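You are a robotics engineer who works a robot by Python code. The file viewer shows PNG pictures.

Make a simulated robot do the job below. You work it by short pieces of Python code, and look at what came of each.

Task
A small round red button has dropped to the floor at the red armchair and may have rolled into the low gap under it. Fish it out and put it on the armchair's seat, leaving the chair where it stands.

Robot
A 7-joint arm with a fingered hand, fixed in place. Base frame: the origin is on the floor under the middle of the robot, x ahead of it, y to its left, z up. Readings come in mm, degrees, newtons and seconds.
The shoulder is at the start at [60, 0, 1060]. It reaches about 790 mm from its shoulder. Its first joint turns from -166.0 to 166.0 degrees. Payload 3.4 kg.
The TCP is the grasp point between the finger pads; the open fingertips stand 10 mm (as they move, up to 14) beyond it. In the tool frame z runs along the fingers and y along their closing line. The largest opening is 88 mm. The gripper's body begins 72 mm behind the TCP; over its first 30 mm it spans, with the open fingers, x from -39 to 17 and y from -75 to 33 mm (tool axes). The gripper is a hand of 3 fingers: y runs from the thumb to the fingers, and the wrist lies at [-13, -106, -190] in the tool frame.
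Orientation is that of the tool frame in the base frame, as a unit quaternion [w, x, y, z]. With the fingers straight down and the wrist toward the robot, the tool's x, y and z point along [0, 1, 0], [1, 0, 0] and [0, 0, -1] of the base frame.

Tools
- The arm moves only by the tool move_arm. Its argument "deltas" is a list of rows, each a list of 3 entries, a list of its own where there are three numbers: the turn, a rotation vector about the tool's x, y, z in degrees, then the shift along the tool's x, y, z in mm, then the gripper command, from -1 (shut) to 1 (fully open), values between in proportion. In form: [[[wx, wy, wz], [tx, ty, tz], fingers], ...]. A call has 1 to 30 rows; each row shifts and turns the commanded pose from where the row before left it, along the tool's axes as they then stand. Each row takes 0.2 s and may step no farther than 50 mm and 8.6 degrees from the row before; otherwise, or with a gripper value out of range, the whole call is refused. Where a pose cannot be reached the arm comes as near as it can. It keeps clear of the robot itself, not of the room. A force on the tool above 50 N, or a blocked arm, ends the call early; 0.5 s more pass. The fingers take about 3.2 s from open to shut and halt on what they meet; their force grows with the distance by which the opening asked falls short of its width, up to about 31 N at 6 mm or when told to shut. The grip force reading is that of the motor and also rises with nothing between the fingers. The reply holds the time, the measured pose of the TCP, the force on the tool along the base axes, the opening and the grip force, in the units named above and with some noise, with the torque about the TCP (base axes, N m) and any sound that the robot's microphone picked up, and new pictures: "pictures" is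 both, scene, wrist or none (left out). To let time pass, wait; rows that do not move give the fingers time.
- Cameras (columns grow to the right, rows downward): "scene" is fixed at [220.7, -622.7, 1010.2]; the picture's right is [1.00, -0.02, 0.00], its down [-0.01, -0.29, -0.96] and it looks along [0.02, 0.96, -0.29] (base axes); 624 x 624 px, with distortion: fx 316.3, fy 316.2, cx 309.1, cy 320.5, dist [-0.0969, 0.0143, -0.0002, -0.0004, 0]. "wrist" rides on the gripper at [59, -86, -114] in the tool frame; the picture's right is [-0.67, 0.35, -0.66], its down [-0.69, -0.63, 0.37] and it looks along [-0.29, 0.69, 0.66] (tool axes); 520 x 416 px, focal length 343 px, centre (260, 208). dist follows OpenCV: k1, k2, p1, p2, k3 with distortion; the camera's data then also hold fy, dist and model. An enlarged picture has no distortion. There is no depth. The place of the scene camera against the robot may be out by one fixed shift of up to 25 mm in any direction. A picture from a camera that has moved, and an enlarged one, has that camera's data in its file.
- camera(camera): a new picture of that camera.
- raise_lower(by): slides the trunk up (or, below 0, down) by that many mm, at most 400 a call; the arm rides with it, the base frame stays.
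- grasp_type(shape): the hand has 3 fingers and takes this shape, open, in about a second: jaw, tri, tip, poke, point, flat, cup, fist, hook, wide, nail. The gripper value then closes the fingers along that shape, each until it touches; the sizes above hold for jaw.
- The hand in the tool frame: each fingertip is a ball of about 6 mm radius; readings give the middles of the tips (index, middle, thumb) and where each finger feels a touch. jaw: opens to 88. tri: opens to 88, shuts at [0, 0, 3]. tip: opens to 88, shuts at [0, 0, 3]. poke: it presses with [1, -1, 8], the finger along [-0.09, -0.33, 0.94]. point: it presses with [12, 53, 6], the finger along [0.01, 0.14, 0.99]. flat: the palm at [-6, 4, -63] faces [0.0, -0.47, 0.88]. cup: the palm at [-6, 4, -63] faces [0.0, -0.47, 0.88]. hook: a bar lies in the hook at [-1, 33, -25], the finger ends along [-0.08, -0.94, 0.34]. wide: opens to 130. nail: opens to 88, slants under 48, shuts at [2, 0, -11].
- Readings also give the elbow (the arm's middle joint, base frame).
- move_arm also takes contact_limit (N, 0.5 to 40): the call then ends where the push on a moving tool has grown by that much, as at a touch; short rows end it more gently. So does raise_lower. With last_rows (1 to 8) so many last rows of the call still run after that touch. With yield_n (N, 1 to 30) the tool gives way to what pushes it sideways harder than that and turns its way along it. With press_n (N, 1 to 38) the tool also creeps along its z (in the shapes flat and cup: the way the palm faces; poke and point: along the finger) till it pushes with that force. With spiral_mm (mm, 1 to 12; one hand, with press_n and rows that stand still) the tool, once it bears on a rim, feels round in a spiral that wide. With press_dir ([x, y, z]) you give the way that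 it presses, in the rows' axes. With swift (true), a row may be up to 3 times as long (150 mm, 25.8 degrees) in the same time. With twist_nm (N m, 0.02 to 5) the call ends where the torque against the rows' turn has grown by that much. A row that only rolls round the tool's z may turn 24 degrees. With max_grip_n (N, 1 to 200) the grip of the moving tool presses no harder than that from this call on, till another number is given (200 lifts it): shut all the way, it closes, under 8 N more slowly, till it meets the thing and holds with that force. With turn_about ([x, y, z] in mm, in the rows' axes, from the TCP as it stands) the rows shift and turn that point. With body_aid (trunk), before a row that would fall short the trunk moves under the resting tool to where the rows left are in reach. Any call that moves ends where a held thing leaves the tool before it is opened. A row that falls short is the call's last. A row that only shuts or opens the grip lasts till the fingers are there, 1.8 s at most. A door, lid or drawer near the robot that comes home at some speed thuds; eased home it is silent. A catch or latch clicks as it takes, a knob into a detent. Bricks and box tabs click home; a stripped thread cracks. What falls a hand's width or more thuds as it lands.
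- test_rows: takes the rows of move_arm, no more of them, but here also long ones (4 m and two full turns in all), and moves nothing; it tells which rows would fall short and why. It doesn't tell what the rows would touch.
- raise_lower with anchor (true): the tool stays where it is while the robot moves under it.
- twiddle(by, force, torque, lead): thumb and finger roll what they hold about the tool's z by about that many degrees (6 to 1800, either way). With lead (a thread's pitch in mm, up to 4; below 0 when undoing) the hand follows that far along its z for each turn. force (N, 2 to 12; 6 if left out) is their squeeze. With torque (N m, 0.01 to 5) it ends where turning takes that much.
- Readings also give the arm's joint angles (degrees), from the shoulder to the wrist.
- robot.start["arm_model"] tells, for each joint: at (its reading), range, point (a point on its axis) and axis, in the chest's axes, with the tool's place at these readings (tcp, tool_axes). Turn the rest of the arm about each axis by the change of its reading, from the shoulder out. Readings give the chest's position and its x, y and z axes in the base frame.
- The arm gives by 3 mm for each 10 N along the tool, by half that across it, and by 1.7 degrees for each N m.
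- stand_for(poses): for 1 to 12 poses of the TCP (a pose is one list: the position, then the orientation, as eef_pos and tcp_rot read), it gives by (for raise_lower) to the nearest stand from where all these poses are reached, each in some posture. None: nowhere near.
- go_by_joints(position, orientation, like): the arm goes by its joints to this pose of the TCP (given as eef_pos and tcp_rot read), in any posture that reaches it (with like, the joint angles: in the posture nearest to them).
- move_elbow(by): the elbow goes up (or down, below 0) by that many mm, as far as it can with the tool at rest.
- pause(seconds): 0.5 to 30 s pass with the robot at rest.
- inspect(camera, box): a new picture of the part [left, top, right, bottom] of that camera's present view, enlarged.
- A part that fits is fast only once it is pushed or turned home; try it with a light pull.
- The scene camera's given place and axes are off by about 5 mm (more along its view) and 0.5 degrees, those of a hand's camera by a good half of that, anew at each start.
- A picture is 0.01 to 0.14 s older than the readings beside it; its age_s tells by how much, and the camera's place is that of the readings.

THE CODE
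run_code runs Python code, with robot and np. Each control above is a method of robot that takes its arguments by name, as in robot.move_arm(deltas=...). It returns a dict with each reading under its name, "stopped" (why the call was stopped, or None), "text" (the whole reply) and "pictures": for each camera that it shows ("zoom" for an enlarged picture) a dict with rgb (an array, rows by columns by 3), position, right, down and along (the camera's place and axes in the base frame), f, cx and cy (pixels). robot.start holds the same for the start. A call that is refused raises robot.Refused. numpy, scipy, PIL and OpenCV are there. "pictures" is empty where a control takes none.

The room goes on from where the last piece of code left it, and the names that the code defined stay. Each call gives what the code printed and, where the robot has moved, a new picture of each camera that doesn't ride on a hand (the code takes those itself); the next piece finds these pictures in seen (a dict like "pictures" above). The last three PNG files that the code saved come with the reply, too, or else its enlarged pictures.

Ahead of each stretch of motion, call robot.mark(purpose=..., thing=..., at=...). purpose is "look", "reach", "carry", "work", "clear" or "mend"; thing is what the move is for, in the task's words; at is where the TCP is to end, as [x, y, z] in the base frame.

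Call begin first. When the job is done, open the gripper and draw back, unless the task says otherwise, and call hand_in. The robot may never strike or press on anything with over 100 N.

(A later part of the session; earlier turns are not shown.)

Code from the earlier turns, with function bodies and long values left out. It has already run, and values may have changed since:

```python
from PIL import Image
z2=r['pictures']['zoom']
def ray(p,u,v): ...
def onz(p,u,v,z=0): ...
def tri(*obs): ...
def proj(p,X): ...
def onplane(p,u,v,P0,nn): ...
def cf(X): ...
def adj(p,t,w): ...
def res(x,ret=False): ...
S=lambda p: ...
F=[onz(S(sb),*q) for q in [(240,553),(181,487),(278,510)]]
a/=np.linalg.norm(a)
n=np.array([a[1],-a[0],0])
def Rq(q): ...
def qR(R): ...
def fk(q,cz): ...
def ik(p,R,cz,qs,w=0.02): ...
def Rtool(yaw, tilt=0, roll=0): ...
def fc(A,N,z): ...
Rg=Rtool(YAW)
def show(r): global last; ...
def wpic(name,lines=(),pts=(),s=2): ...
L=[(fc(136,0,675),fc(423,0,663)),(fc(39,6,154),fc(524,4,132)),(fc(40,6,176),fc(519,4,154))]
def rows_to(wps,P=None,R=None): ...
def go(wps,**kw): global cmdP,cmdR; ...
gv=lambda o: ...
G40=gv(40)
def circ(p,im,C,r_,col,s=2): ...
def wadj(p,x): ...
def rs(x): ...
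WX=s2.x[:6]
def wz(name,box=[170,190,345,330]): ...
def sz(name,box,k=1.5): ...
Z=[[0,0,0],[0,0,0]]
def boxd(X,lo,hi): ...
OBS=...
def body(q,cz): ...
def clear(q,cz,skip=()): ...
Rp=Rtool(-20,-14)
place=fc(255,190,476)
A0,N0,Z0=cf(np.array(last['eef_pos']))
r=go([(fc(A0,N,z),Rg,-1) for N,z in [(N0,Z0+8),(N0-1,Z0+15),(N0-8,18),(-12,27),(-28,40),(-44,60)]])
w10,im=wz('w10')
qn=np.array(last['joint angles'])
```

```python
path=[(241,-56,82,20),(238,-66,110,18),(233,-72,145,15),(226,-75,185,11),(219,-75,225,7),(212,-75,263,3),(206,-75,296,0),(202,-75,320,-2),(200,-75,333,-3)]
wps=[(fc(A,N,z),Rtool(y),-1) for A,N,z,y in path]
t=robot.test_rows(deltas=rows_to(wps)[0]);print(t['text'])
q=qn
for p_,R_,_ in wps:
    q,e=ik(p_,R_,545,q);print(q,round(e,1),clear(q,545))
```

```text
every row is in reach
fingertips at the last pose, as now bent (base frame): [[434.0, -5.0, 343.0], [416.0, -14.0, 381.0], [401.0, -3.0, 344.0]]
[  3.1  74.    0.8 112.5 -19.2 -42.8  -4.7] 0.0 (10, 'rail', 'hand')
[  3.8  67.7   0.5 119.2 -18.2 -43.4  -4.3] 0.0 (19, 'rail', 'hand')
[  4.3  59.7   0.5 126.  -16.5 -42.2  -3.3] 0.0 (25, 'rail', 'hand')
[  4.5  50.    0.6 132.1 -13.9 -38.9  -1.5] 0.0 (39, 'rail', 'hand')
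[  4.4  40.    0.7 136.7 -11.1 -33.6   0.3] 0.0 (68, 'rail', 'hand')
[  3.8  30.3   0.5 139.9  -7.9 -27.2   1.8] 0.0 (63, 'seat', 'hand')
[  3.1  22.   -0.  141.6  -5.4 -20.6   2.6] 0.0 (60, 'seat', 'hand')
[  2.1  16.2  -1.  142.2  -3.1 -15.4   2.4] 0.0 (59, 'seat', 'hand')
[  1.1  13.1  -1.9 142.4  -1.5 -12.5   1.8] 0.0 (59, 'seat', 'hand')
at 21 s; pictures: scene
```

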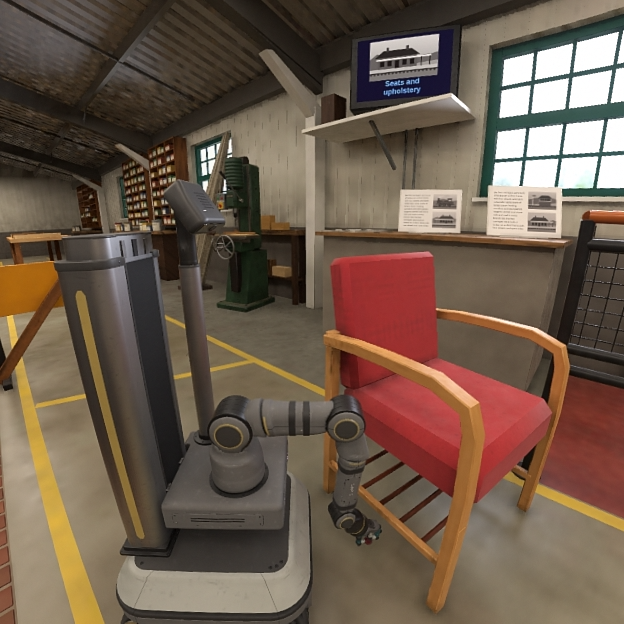

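```python
r=go(wps)
q1=np.array(last['joint angles']);cz=last['chest position'][2]
cl=[clear(q1,cz+d) for d in range(0,401,25)];print(min(cl))
if not r['stopped'] and min(cl)[0]>=12:
    show(robot.raise_lower(by=400))
    q1=np.array(last['joint angles']);cz=last['chest position'][2]
for yw,tl,A,N in ((-20,-14,255,190),(-30,-14,255,190),(-30,-12,255,200),(-30,-14,230,190)):
  for j3 in (-15,0,10):
    q2,e=ik(fc(A,N,476),Rtool(yw,tl),830,np.array([-20+j3,75,j3,55,0,30,yw*-1+15.]));print(yw,tl,A,N,q2,round(e,1),clear(q2,830,('seat',)))
w11=wpic('w11',L,[place])
```

```text
{'stopped': None, 'clock': 23.1, 'eef_pos': [416.8, -5.0, 331.9], 'tcp_rot': [0.001, 0.726, 0.687, 0.001], 'ft_force': [-0.8, 0.0, 0.3], 'opening': 18.2, 'gripper_force': 5.0, 'fingertips': [[2.0, 15.3, -9.2], [-8.2, -1.9, -48.3], [2.8, -18.2, -11.0]], 'joint angles': [0.8, 13.1, -1.8, 142.8, 0.1, -13.1, 0.6], 'chest position': [-1.0, 0.1, 545.3]} cf [200.9 -76.2 331.9] elbow cf [ 340.1 -298.8  792.1]
['touch: [[1.7, 11.6, -8.3], -, [1.2, -13.2, -9.2]]', "joints allow a turn about the tool's z of: [0.0, 0.0]"]
(20, 'armrest', 'hand')
{'stopped': None, 'clock': 28.5, 'eef_pos': [417.5, -3.3, 729.8], 'tcp_rot': [0.002, 0.726, 0.687, 0.0], 'ft_force': [-0.3, 0.4, 0.4], 'opening': 18.9, 'gripper_force': 5.2, 'fingertips': [[1.9, 13.3, -9.7], [-8.2, -1.9, -48.3], [2.8, -18.2, -11.0]], 'joint angles': [0.5, 13.3, -2.1, 142.7, -0.2, -13.2, 0.8], 'chest position': [-0.1, 1.5, 945.6]} cf [202.  -74.7 729.8] elbow cf [ 340.  -299.9 1191.6]
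['touch: [[2.8, 10.6, -9.2], -, [2.3, -13.5, -9.0]]']
-20 -14 255 190 [-28.7  81.3 -19.   46.5   3.1  36.9  46.1] 0.0 (26, 'armrest', 'fore')
-20 -14 255 190 [-26.3  80.6 -13.4  46.5  -5.1  37.   49.6] 0.0 (27, 'armrest', 'fore')
-20 -14 255 190 [-24.5  80.2  -9.5  46.5 -10.8  37.2  52. ] 0.0 (27, 'armrest', 'fore')
-30 -14 255 190 [-29.5  83.5 -20.7  42.4   1.4  42.3  58.4] 0.0 (27, 'armrest', 'fore')
-30 -14 255 190 [-27.1  82.7 -14.5  42.4  -6.9  42.4  61.5] 0.0 (27, 'armrest', 'fore')
-30 -14 255 190 [-25.4  82.3 -10.2  42.4 -12.7  42.7  63.6] 0.0 (28, 'armrest', 'fore')
-30 -12 255 200 [-29.7  86.3 -21.8  37.3   0.2  43.8  60.6] 0.0 (24, 'armrest', 'fore')
-30 -12 255 200 [-27.6  85.5 -15.5  37.3  -8.1  44.   63.4] 0.0 (25, 'armrest', 'fore')
-30 -12 255 200 [-26.   85.2 -11.1  37.3 -13.8  44.2  65.2] 0.0 (25, 'armrest', 'fore')
-30 -14 230 190 [-25.9  85.3 -20.   38.4   1.3  43.4  55.7] 0.0 (24, 'armrest', 'fore')
-30 -14 230 190 [-23.7  84.6 -13.7  38.3  -7.   43.5  58.5] 0.0 (25, 'armrest', 'fore')
-30 -14 230 190 [-22.1  84.3  -9.3  38.3 -12.7  43.8  60.5] 0.0 (25, 'armrest', 'fore')
at 29 s; pictures: scene, w11.png
```

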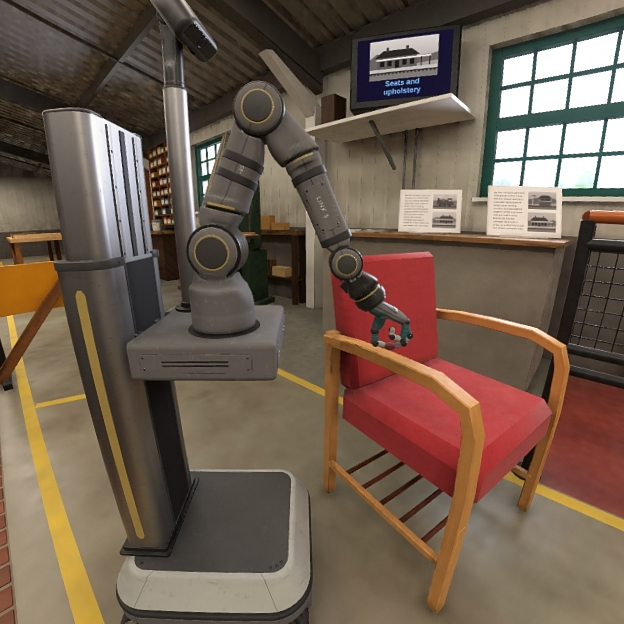

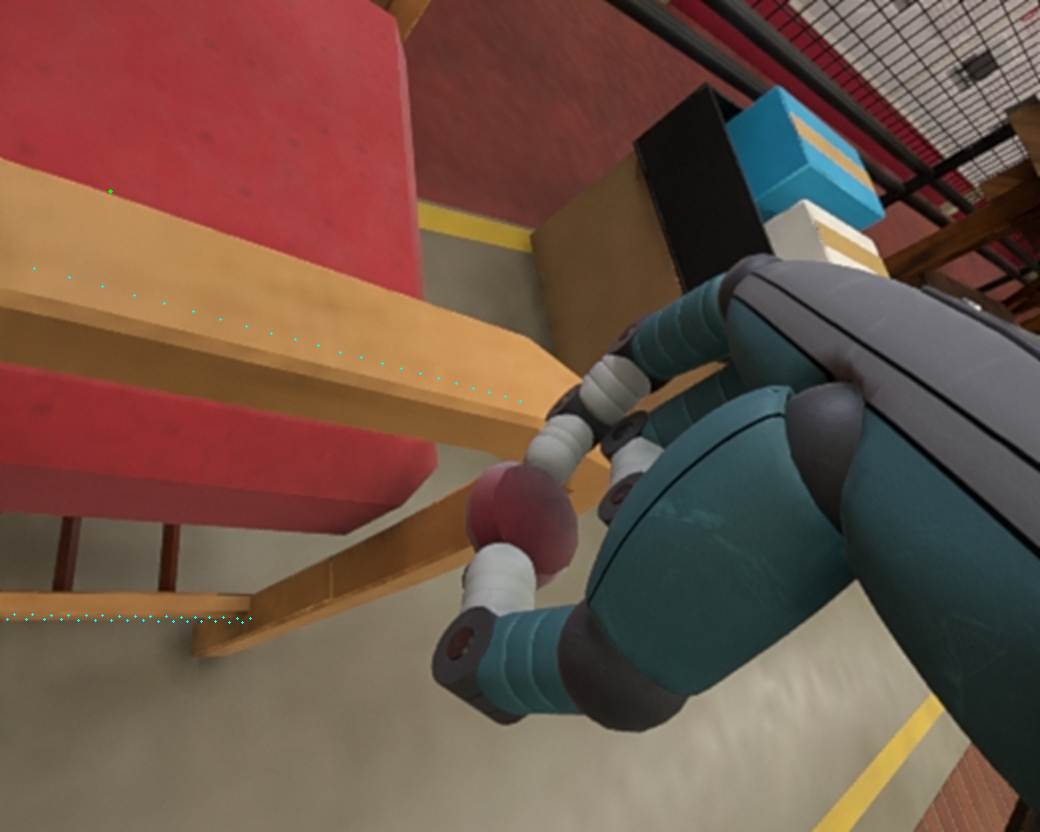

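```python
hov=fc(255,190,680)
q2,e=ik(hov,Rp,cz,np.array([-22,70,-5,55,0,35,40.]));print(q2,e)
cl=[(cf(fk(q1+(q2-q1)*s,cz)[2]).round().tolist(),clear(q1+(q2-q1)*s,cz)[0]) for s in np.linspace(0,1,11)];print(cl)
if min(c[1] for c in cl)>=28:
    show(robot.go_by_joints(position=hov.tolist(),orientation=qR(Rp),like=q2.tolist()))
    q=np.array(last['joint angles']);cz=last['chest position'][2];print([clear(q,cz-d,('seat',)) for d in (0,60,120,160,200)])
    w12=wpic('w12',L,[place])
```

```text
[-27.3  65.9 -13.5  56.6  -5.   41.2  46.8] 0.0028866299789951718
[([202.0, -75.0, 732.0], 64), ([195.0, -43.0, 729.0], 49), ([190.0, -11.0, 725.0], 43), ([187.0, 20.0, 721.0], 38), ([187.0, 49.0, 716.0], 41), ([190.0, 77.0, 710.0], 43), ([195.0, 104.0, 705.0], 51), ([205.0, 129.0, 699.0], 66), ([218.0, 152.0, 692.0], 84), ([235.0, 172.0, 686.0], 101), ([255.0, 190.0, 680.0], 90)]
{'stopped': None, 'clock': 31.8, 'eef_pos': [616.8, 179.4, 679.9], 'tcp_rot': [-0.099, 0.813, 0.57, -0.071], 'ft_force': [0.5, 0.3, -0.1], 'opening': 19.0, 'gripper_force': 4.8, 'fingertips': [[1.9, 13.3, -9.7], [-8.2, -1.9, -48.3], [2.8, -18.2, -11.0]], 'joint angles': [-27.9, 65.8, -14.7, 56.8, -3.6, 41.3, 46.2], 'chest position': [0.4, 1.9, 945.6]} cf [255.6 190.3 679.9] elbow cf [ 366.4 -128.8 1023.2]
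['touch: [[3.5, 10.5, -8.9], -, [2.3, -14.3, -9.1]]']
[(91, 'back', 'hand'), (88, 'back', 'fore'), (85, 'armrest', 'flange'), (58, 'armrest', 'fore'), (24, 'armrest', 'fore')]
at 32 s; pictures: scene, w12.png
```

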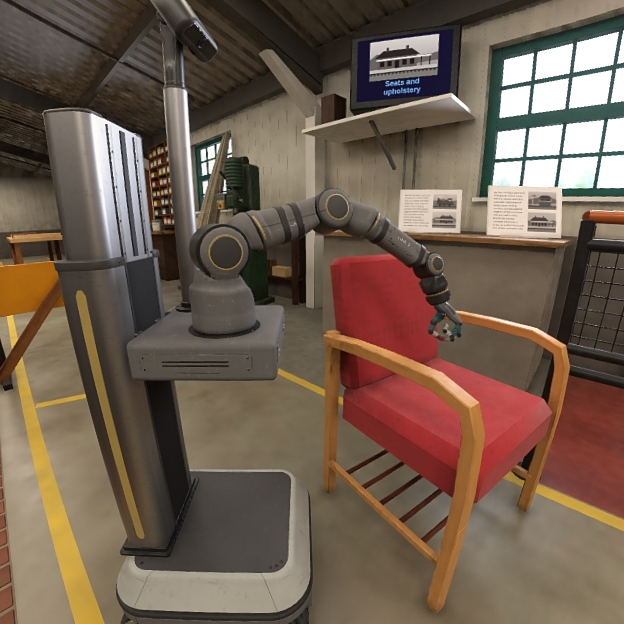

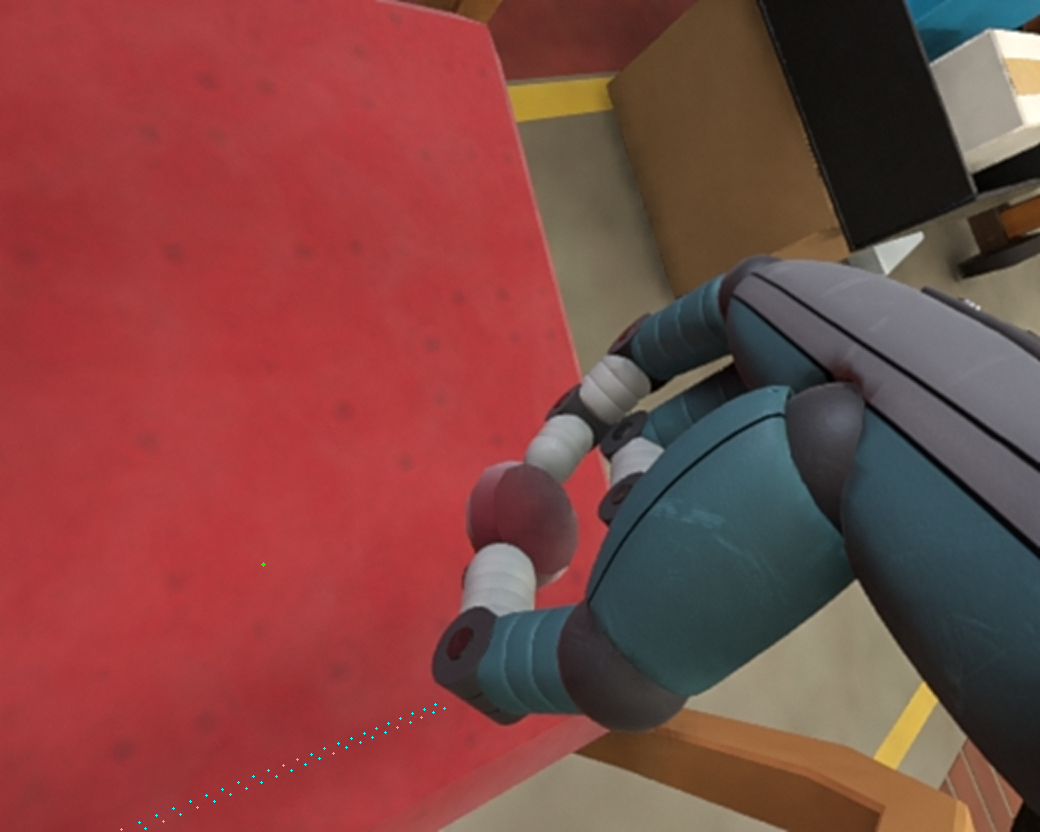

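```python
for (u1,v1),(u2,v2) in [((208,135),(343,409)),((284,181),(405,461)),((322,111),(458,297)),((358,117),(503,294)),((295,127),(432,343))]:
    X,e=tri((wadj(w11,WX),u1/2,v1/2),(wadj(w12,WX),u2/2,v2/2));print(cf(X),e)
show(robot.raise_lower(by=-150))
q=np.array(last['joint angles']);cz=last['chest position'][2];print(clear(q,cz,('seat',)))
w13=wpic('w13',(),[place])
sm=sz('sm',[330,260,510,440],1.2)
```

```text
[209.4 254.9 480.5] [np.float64(0.9), np.float64(0.9)]
[175.6 224.1 495.2] [np.float64(10.7), np.float64(10.7)]
[140.8 306.  499.9] [np.float64(0.9), np.float64(0.9)]
[119.2 303.1 512.6] [np.float64(0.3), np.float64(0.3)]
[158.7 282.7 494.9] [np.float64(0.1), np.float64(0.1)]
{'stopped': None, 'clock': 34.3, 'eef_pos': [617.1, 179.4, 530.6], 'tcp_rot': [-0.099, 0.813, 0.57, -0.071], 'ft_force': [0.5, -0.6, 0.3], 'opening': 19.3, 'gripper_force': 5.3, 'fingertips': [[2.1, 15.1, -10.3], [-8.2, -1.9, -48.3], [2.8, -18.2, -11.0]], 'joint angles': [-27.3, 65.5, -13.4, 56.7, -5.2, 41.5, 46.9], 'chest position': [0.4, 1.1, 794.6]} cf [255.5 190.6 530.6] elbow cf [ 365.9 -128.4  870.9]
['touch: [[2.4, 11.5, -8.6], -, [2.3, -14.1, -9.1]]']
(67, 'armrest', 'fore')
at 34 s; pictures: scene, w13.png, sm.png
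```

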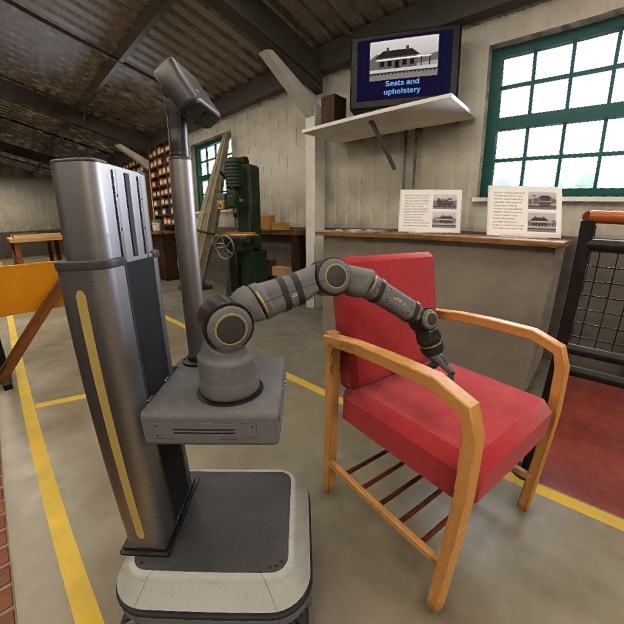

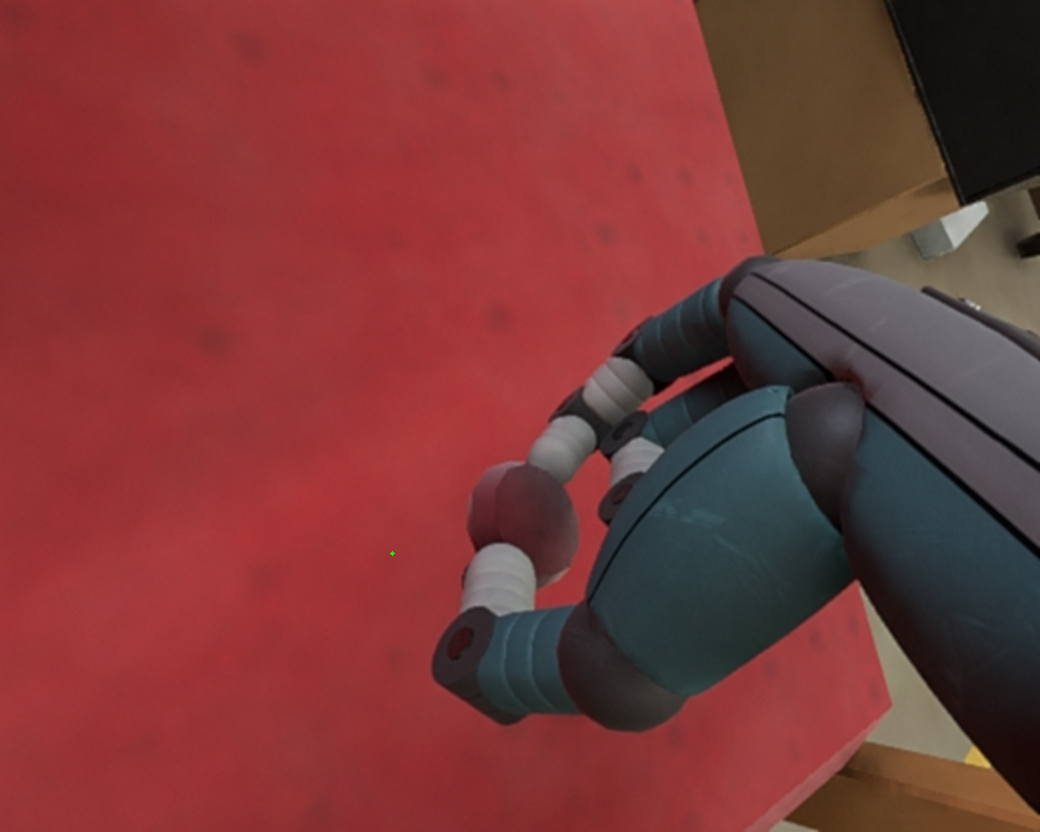

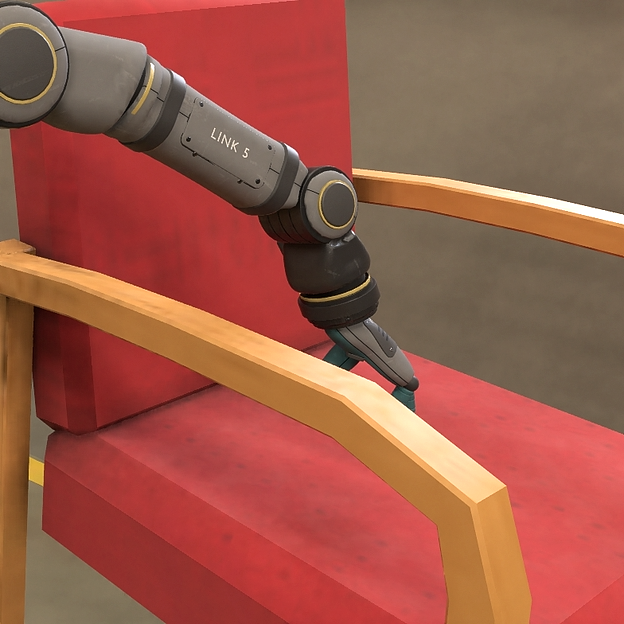

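```python
zs=[]
for (u1,v1),(u2,v2) in [((343,409),(498,317)),((148,440),(212,340)),((458,297),(634,173)),((432,343),(605,233)),((174,252),(248,45)),((176,580),(263,579))]:
    X,e=tri((wadj(w12,WX),u1/2,v1/2),(wadj(w13,WX),u2/2,v2/2));print(cf(X),e);zs.append(X[2])
cmdP=np.array(last['eef_pos']);cmdR=Rp.copy()
zl=[520,510,502,496]+list(np.arange(492,457,-3.))
r=go([([cmdP[0],cmdP[1],z],Rp,-1) for z in zl],contact_limit=2.5)
q=np.array(last['joint angles']);cz=last['chest position'][2];print(clear(q,cz,('seat',)))
w14,im=wz('w14');Image.fromarray((im/1.3).astype(np.uint8)).save('w14.png')
sn=sz('sn',[400,320,500,420],1.2)
```

```text
[208.1 255.3 479.7] [np.float64(0.1), np.float64(0.1)]
[297.1 251.2 481.6] [np.float64(0.5), np.float64(0.5)]
[127.8 313.  481.2] [np.float64(0.2), np.float64(0.2)]
[149.7 287.2 479.2] [np.float64(0.3), np.float64(0.3)]
[275.1 335.6 483.5] [np.float64(0.4), np.float64(0.4)]
[293.8 190.3 475.8] [np.float64(0.1), np.float64(0.1)]
{'stopped': "stopped in row 12: the force on the tool changed by as much as was asked; the commanded pose now lies on the row's line, as far along as the tool got", 'clock': 37.7, 'eef_pos': [618.4, 177.2, 480.4], 'tcp_rot': [-0.1, 0.813, 0.57, -0.07], 'ft_force': [0.3, -0.6, 0.6], 'opening': 20.4, 'gripper_force': 4.4, 'fingertips': [[2.5, 15.6, -10.6], [-8.2, -1.9, -48.3], [0.6, -17.9, -11.8]], 'joint angles': [-26.8, 73.2, -13.4, 52.6, -5.1, 38.1, 48.4], 'chest position': [0.4, 1.1, 794.6]} cf [252.9 190.5 480.4] elbow cf [ 360.4 -120.4  838. ]
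['touch: [[2.6, 11.3, -9.1], -, [1.3, -13.9, -9.9]]', "joints allow a turn about the tool's z of: [20.0, -70.0]", "stopped in row 12: the force on the tool changed by as much as was asked; the commanded pose now lies on the row's line, as far along as the tool got"]
(28, 'armrest', 'fore')
at 38 s; pictures: scene, w14.png, sn.png
```

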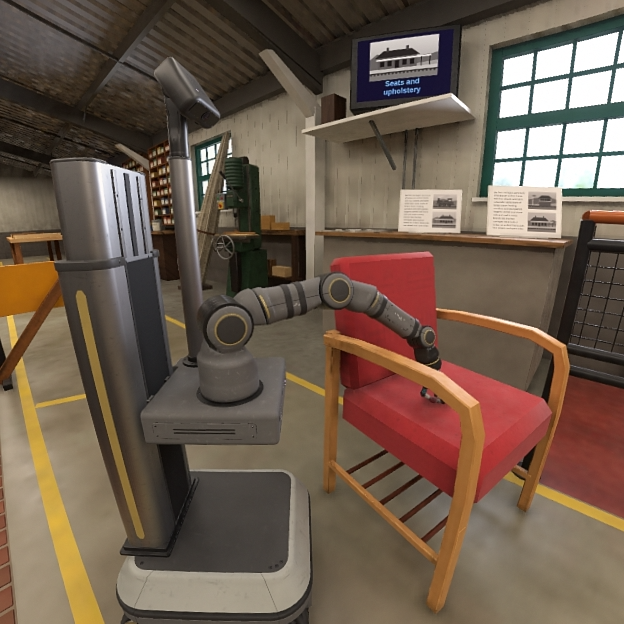

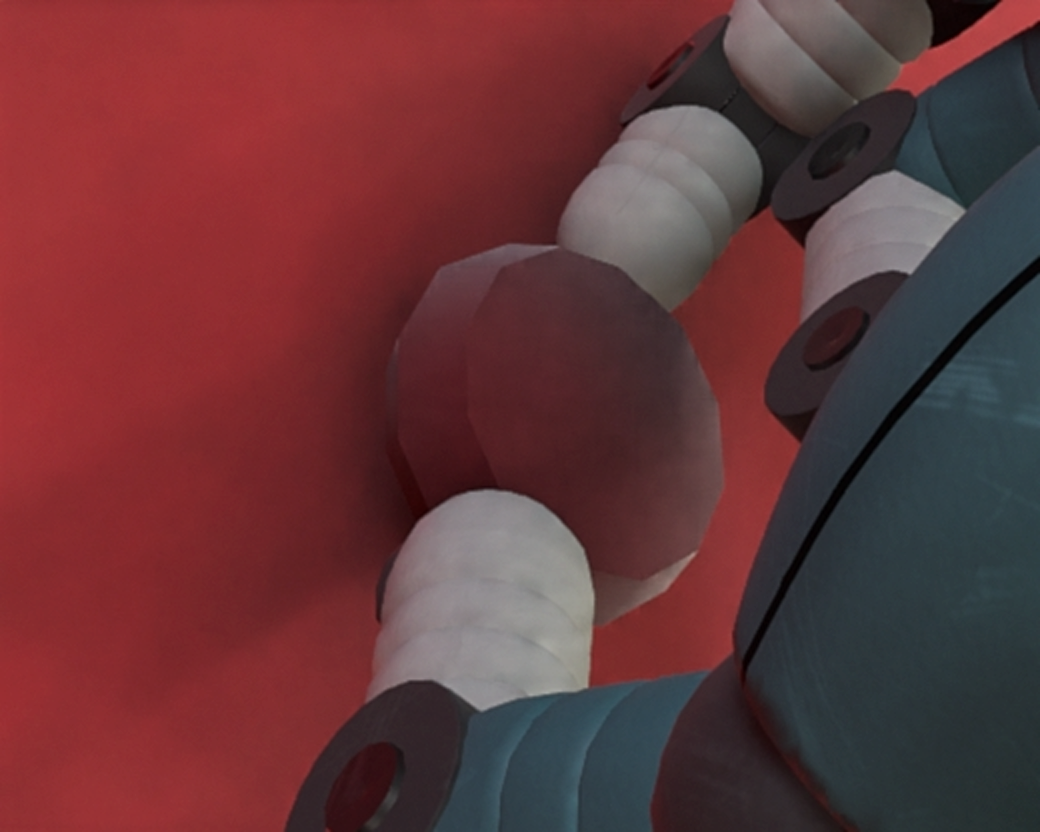

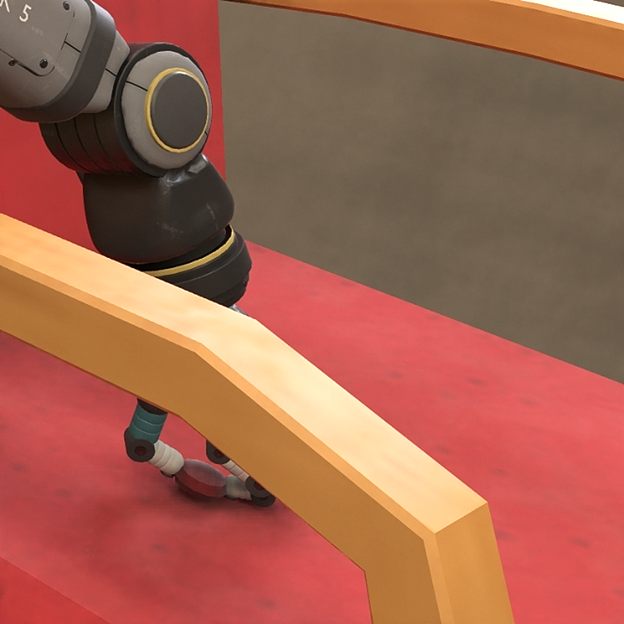

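```python
top=[cmdP[0],cmdP[1],780]
robot.mark(purpose='clear',thing='red button',at=[round(x) for x in top])
p_=cmdP.copy();R_=cmdR.copy()
r=go([(p_,R_,gv(34)),(p_,R_,gv(34))])
w15,im=wz('w15');Image.fromarray((im/1.3).astype(np.uint8)).save('w15.png')
if last['opening']>29 and not last['stopped']:
    r=go([(p_+[0,0,dz],R_,gg) for dz,gg in [(6,gv(34)),(16,gv(34)),(30,1),(47,1),(65,1),(83,1),(98,1),(108,1)]])
    w16=wpic('w16')
    so=sz('so',[400,340,480,420],1.2)
```

```text
{'stopped': None, 'clock': 39.6, 'eef_pos': [616.5, 177.9, 482.2], 'tcp_rot': [-0.098, 0.813, 0.57, -0.069], 'ft_force': [0.3, 0.3, 4.6], 'opening': 35.6, 'gripper_force': 0.0, 'fingertips': [[0.5, 23.9, -10.1], [-8.0, -3.1, -40.1], [1.0, -23.9, -11.0]], 'joint angles': [-26.9, 73.0, -13.6, 52.8, -5.2, 37.9, 48.5], 'chest position': [0.1, 1.0, 794.7]} cf [254.5 189.3 482.2] elbow cf [ 363.5 -121.   839.1]
['mean force: [-0.58, 0.3, 1.93]', 'touch: [[3.4, 26.9, -5.5], -, -]', "joints allow a turn about the tool's z of: [20.0, -70.0]"]
{'stopped': None, 'clock': 41.8, 'eef_pos': [617.9, 180.4, 586.6], 'tcp_rot': [-0.099, 0.813, 0.569, -0.07], 'ft_force': [0.0, 0.2, -0.1], 'opening': 86.3, 'gripper_force': 0.1, 'fingertips': [[0.3, 48.4, 2.0], [-8.0, -3.1, -40.1], [-0.1, -50.4, 0.5]], 'joint angles': [-27.5, 58.7, -13.4, 58.0, -5.2, 46.7, 45.2], 'chest position': [0.4, 1.0, 794.7]} cf [255.9 191.8 586.6] elbow cf [ 366.3 -141.   899.8]
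["joints allow a turn about the tool's z of: [20.0, -80.0]"]
at 42 s; pictures: scene, w15.png, w16.png, so.png
```

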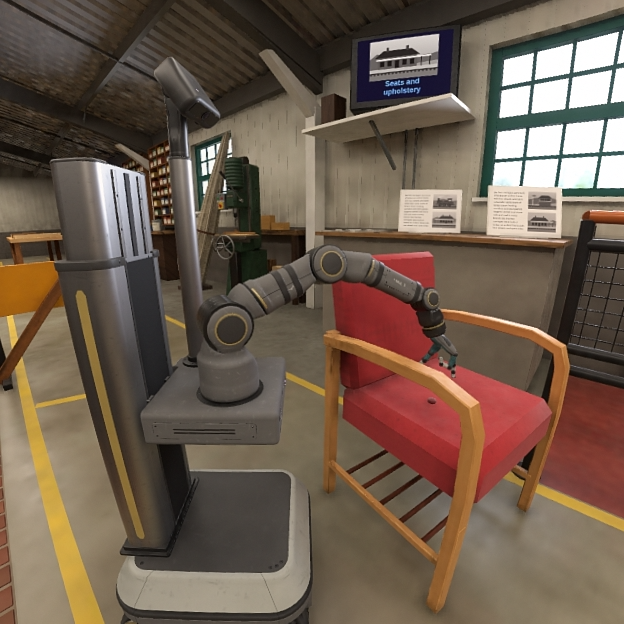

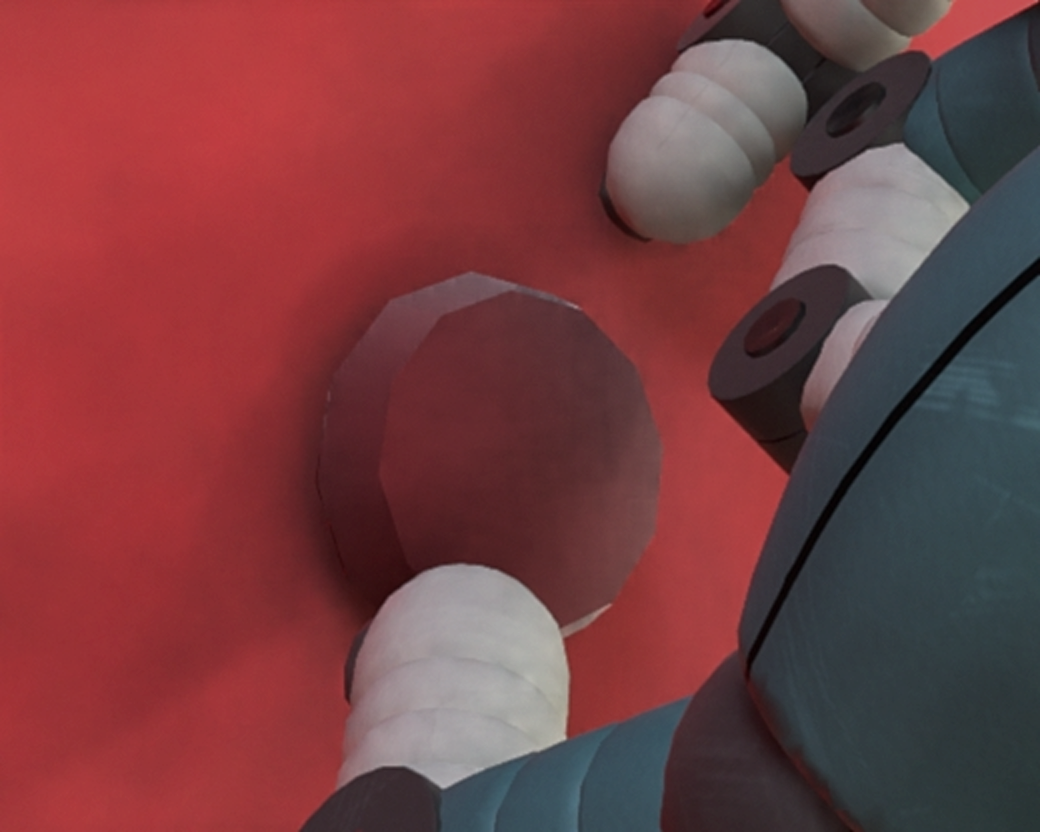

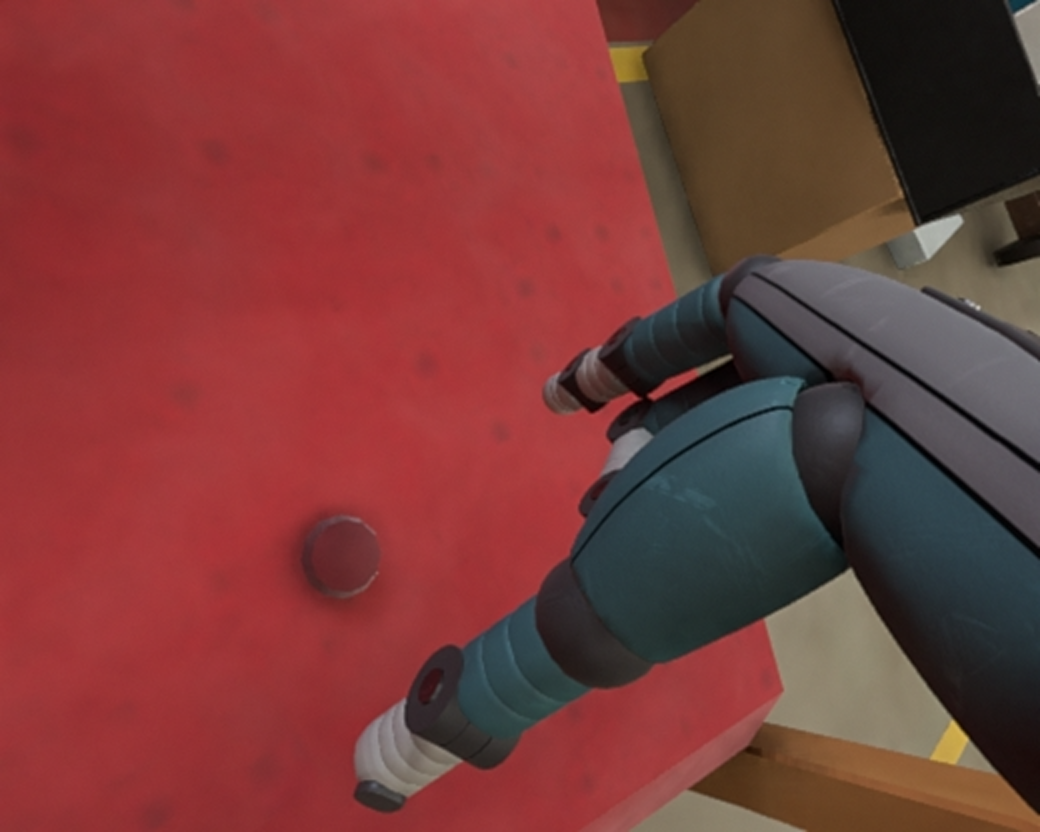

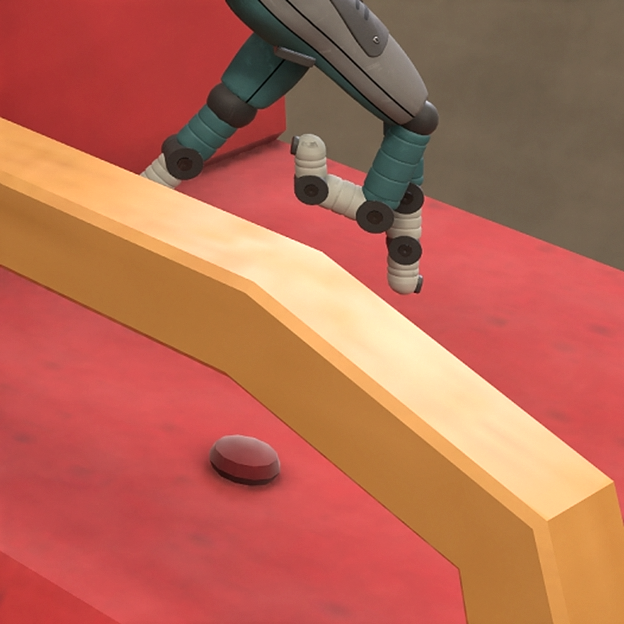

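```python
show(robot.raise_lower(by=193))
so2=sz('so2',[400,340,480,420],1.2)
z2b=robot.inspect(camera='scene',box=[290,300,614,624])['pictures']['zoom']
Image.fromarray(np.hstack([z2b['rgb'],np.clip(np.abs(z2b['rgb'].astype(int)-z2['rgb'])*4,0,255).astype(np.uint8)])).save('cmp.png')
print(cf(tri((S(so),245,460),(wadj(w16,WX),341/2,556/2))[0]))
```

```text
{'stopped': None, 'clock': 44.7, 'eef_pos': [616.9, 180.0, 778.1], 'tcp_rot': [-0.099, 0.813, 0.569, -0.07], 'ft_force': [-0.1, 0.1, -1.0], 'opening': 86.3, 'gripper_force': 0.0, 'fingertips': [[0.3, 48.4, 2.0], [-8.0, -3.1, -40.1], [-0.1, -50.4, 0.5]], 'joint angles': [-27.3, 58.9, -13.1, 58.1, -5.5, 46.5, 45.4], 'chest position': [-0.5, 2.2, 987.6]} cf [256.1 190.7 778.1] elbow cf [ 365.8 -143.  1093.3]
[257.9 190.5 487.8]
at 45 s; pictures: scene, so2.png, cmp.png
```

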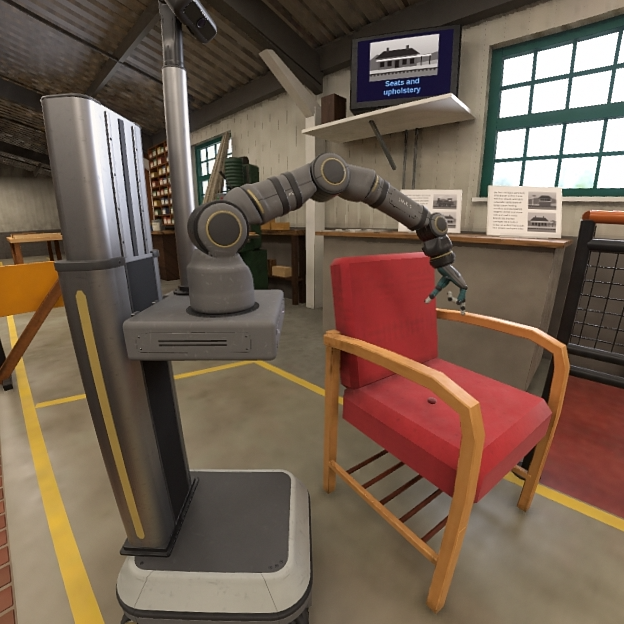

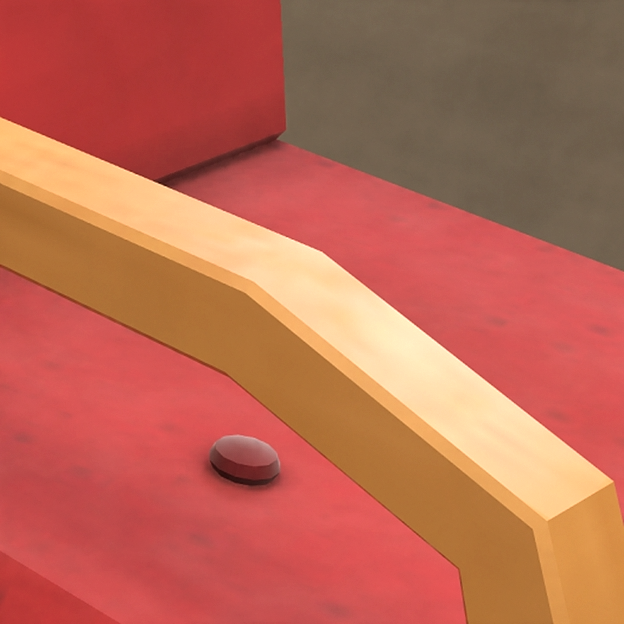

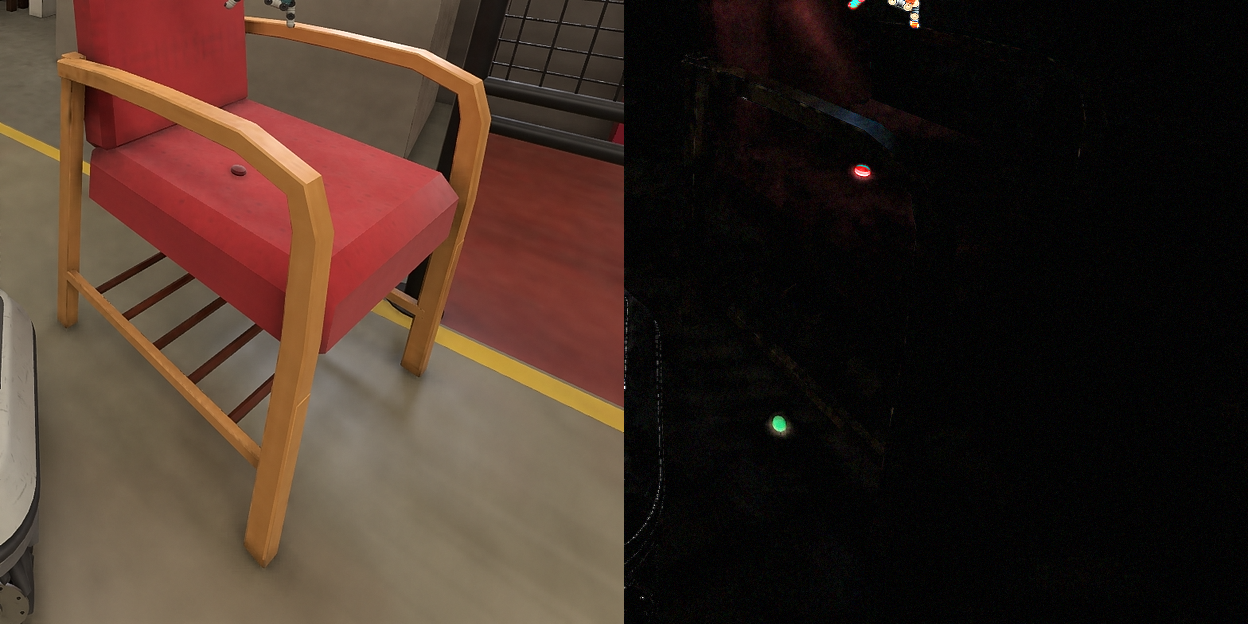

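Request:
hand_in()

```text
Handed in.
```

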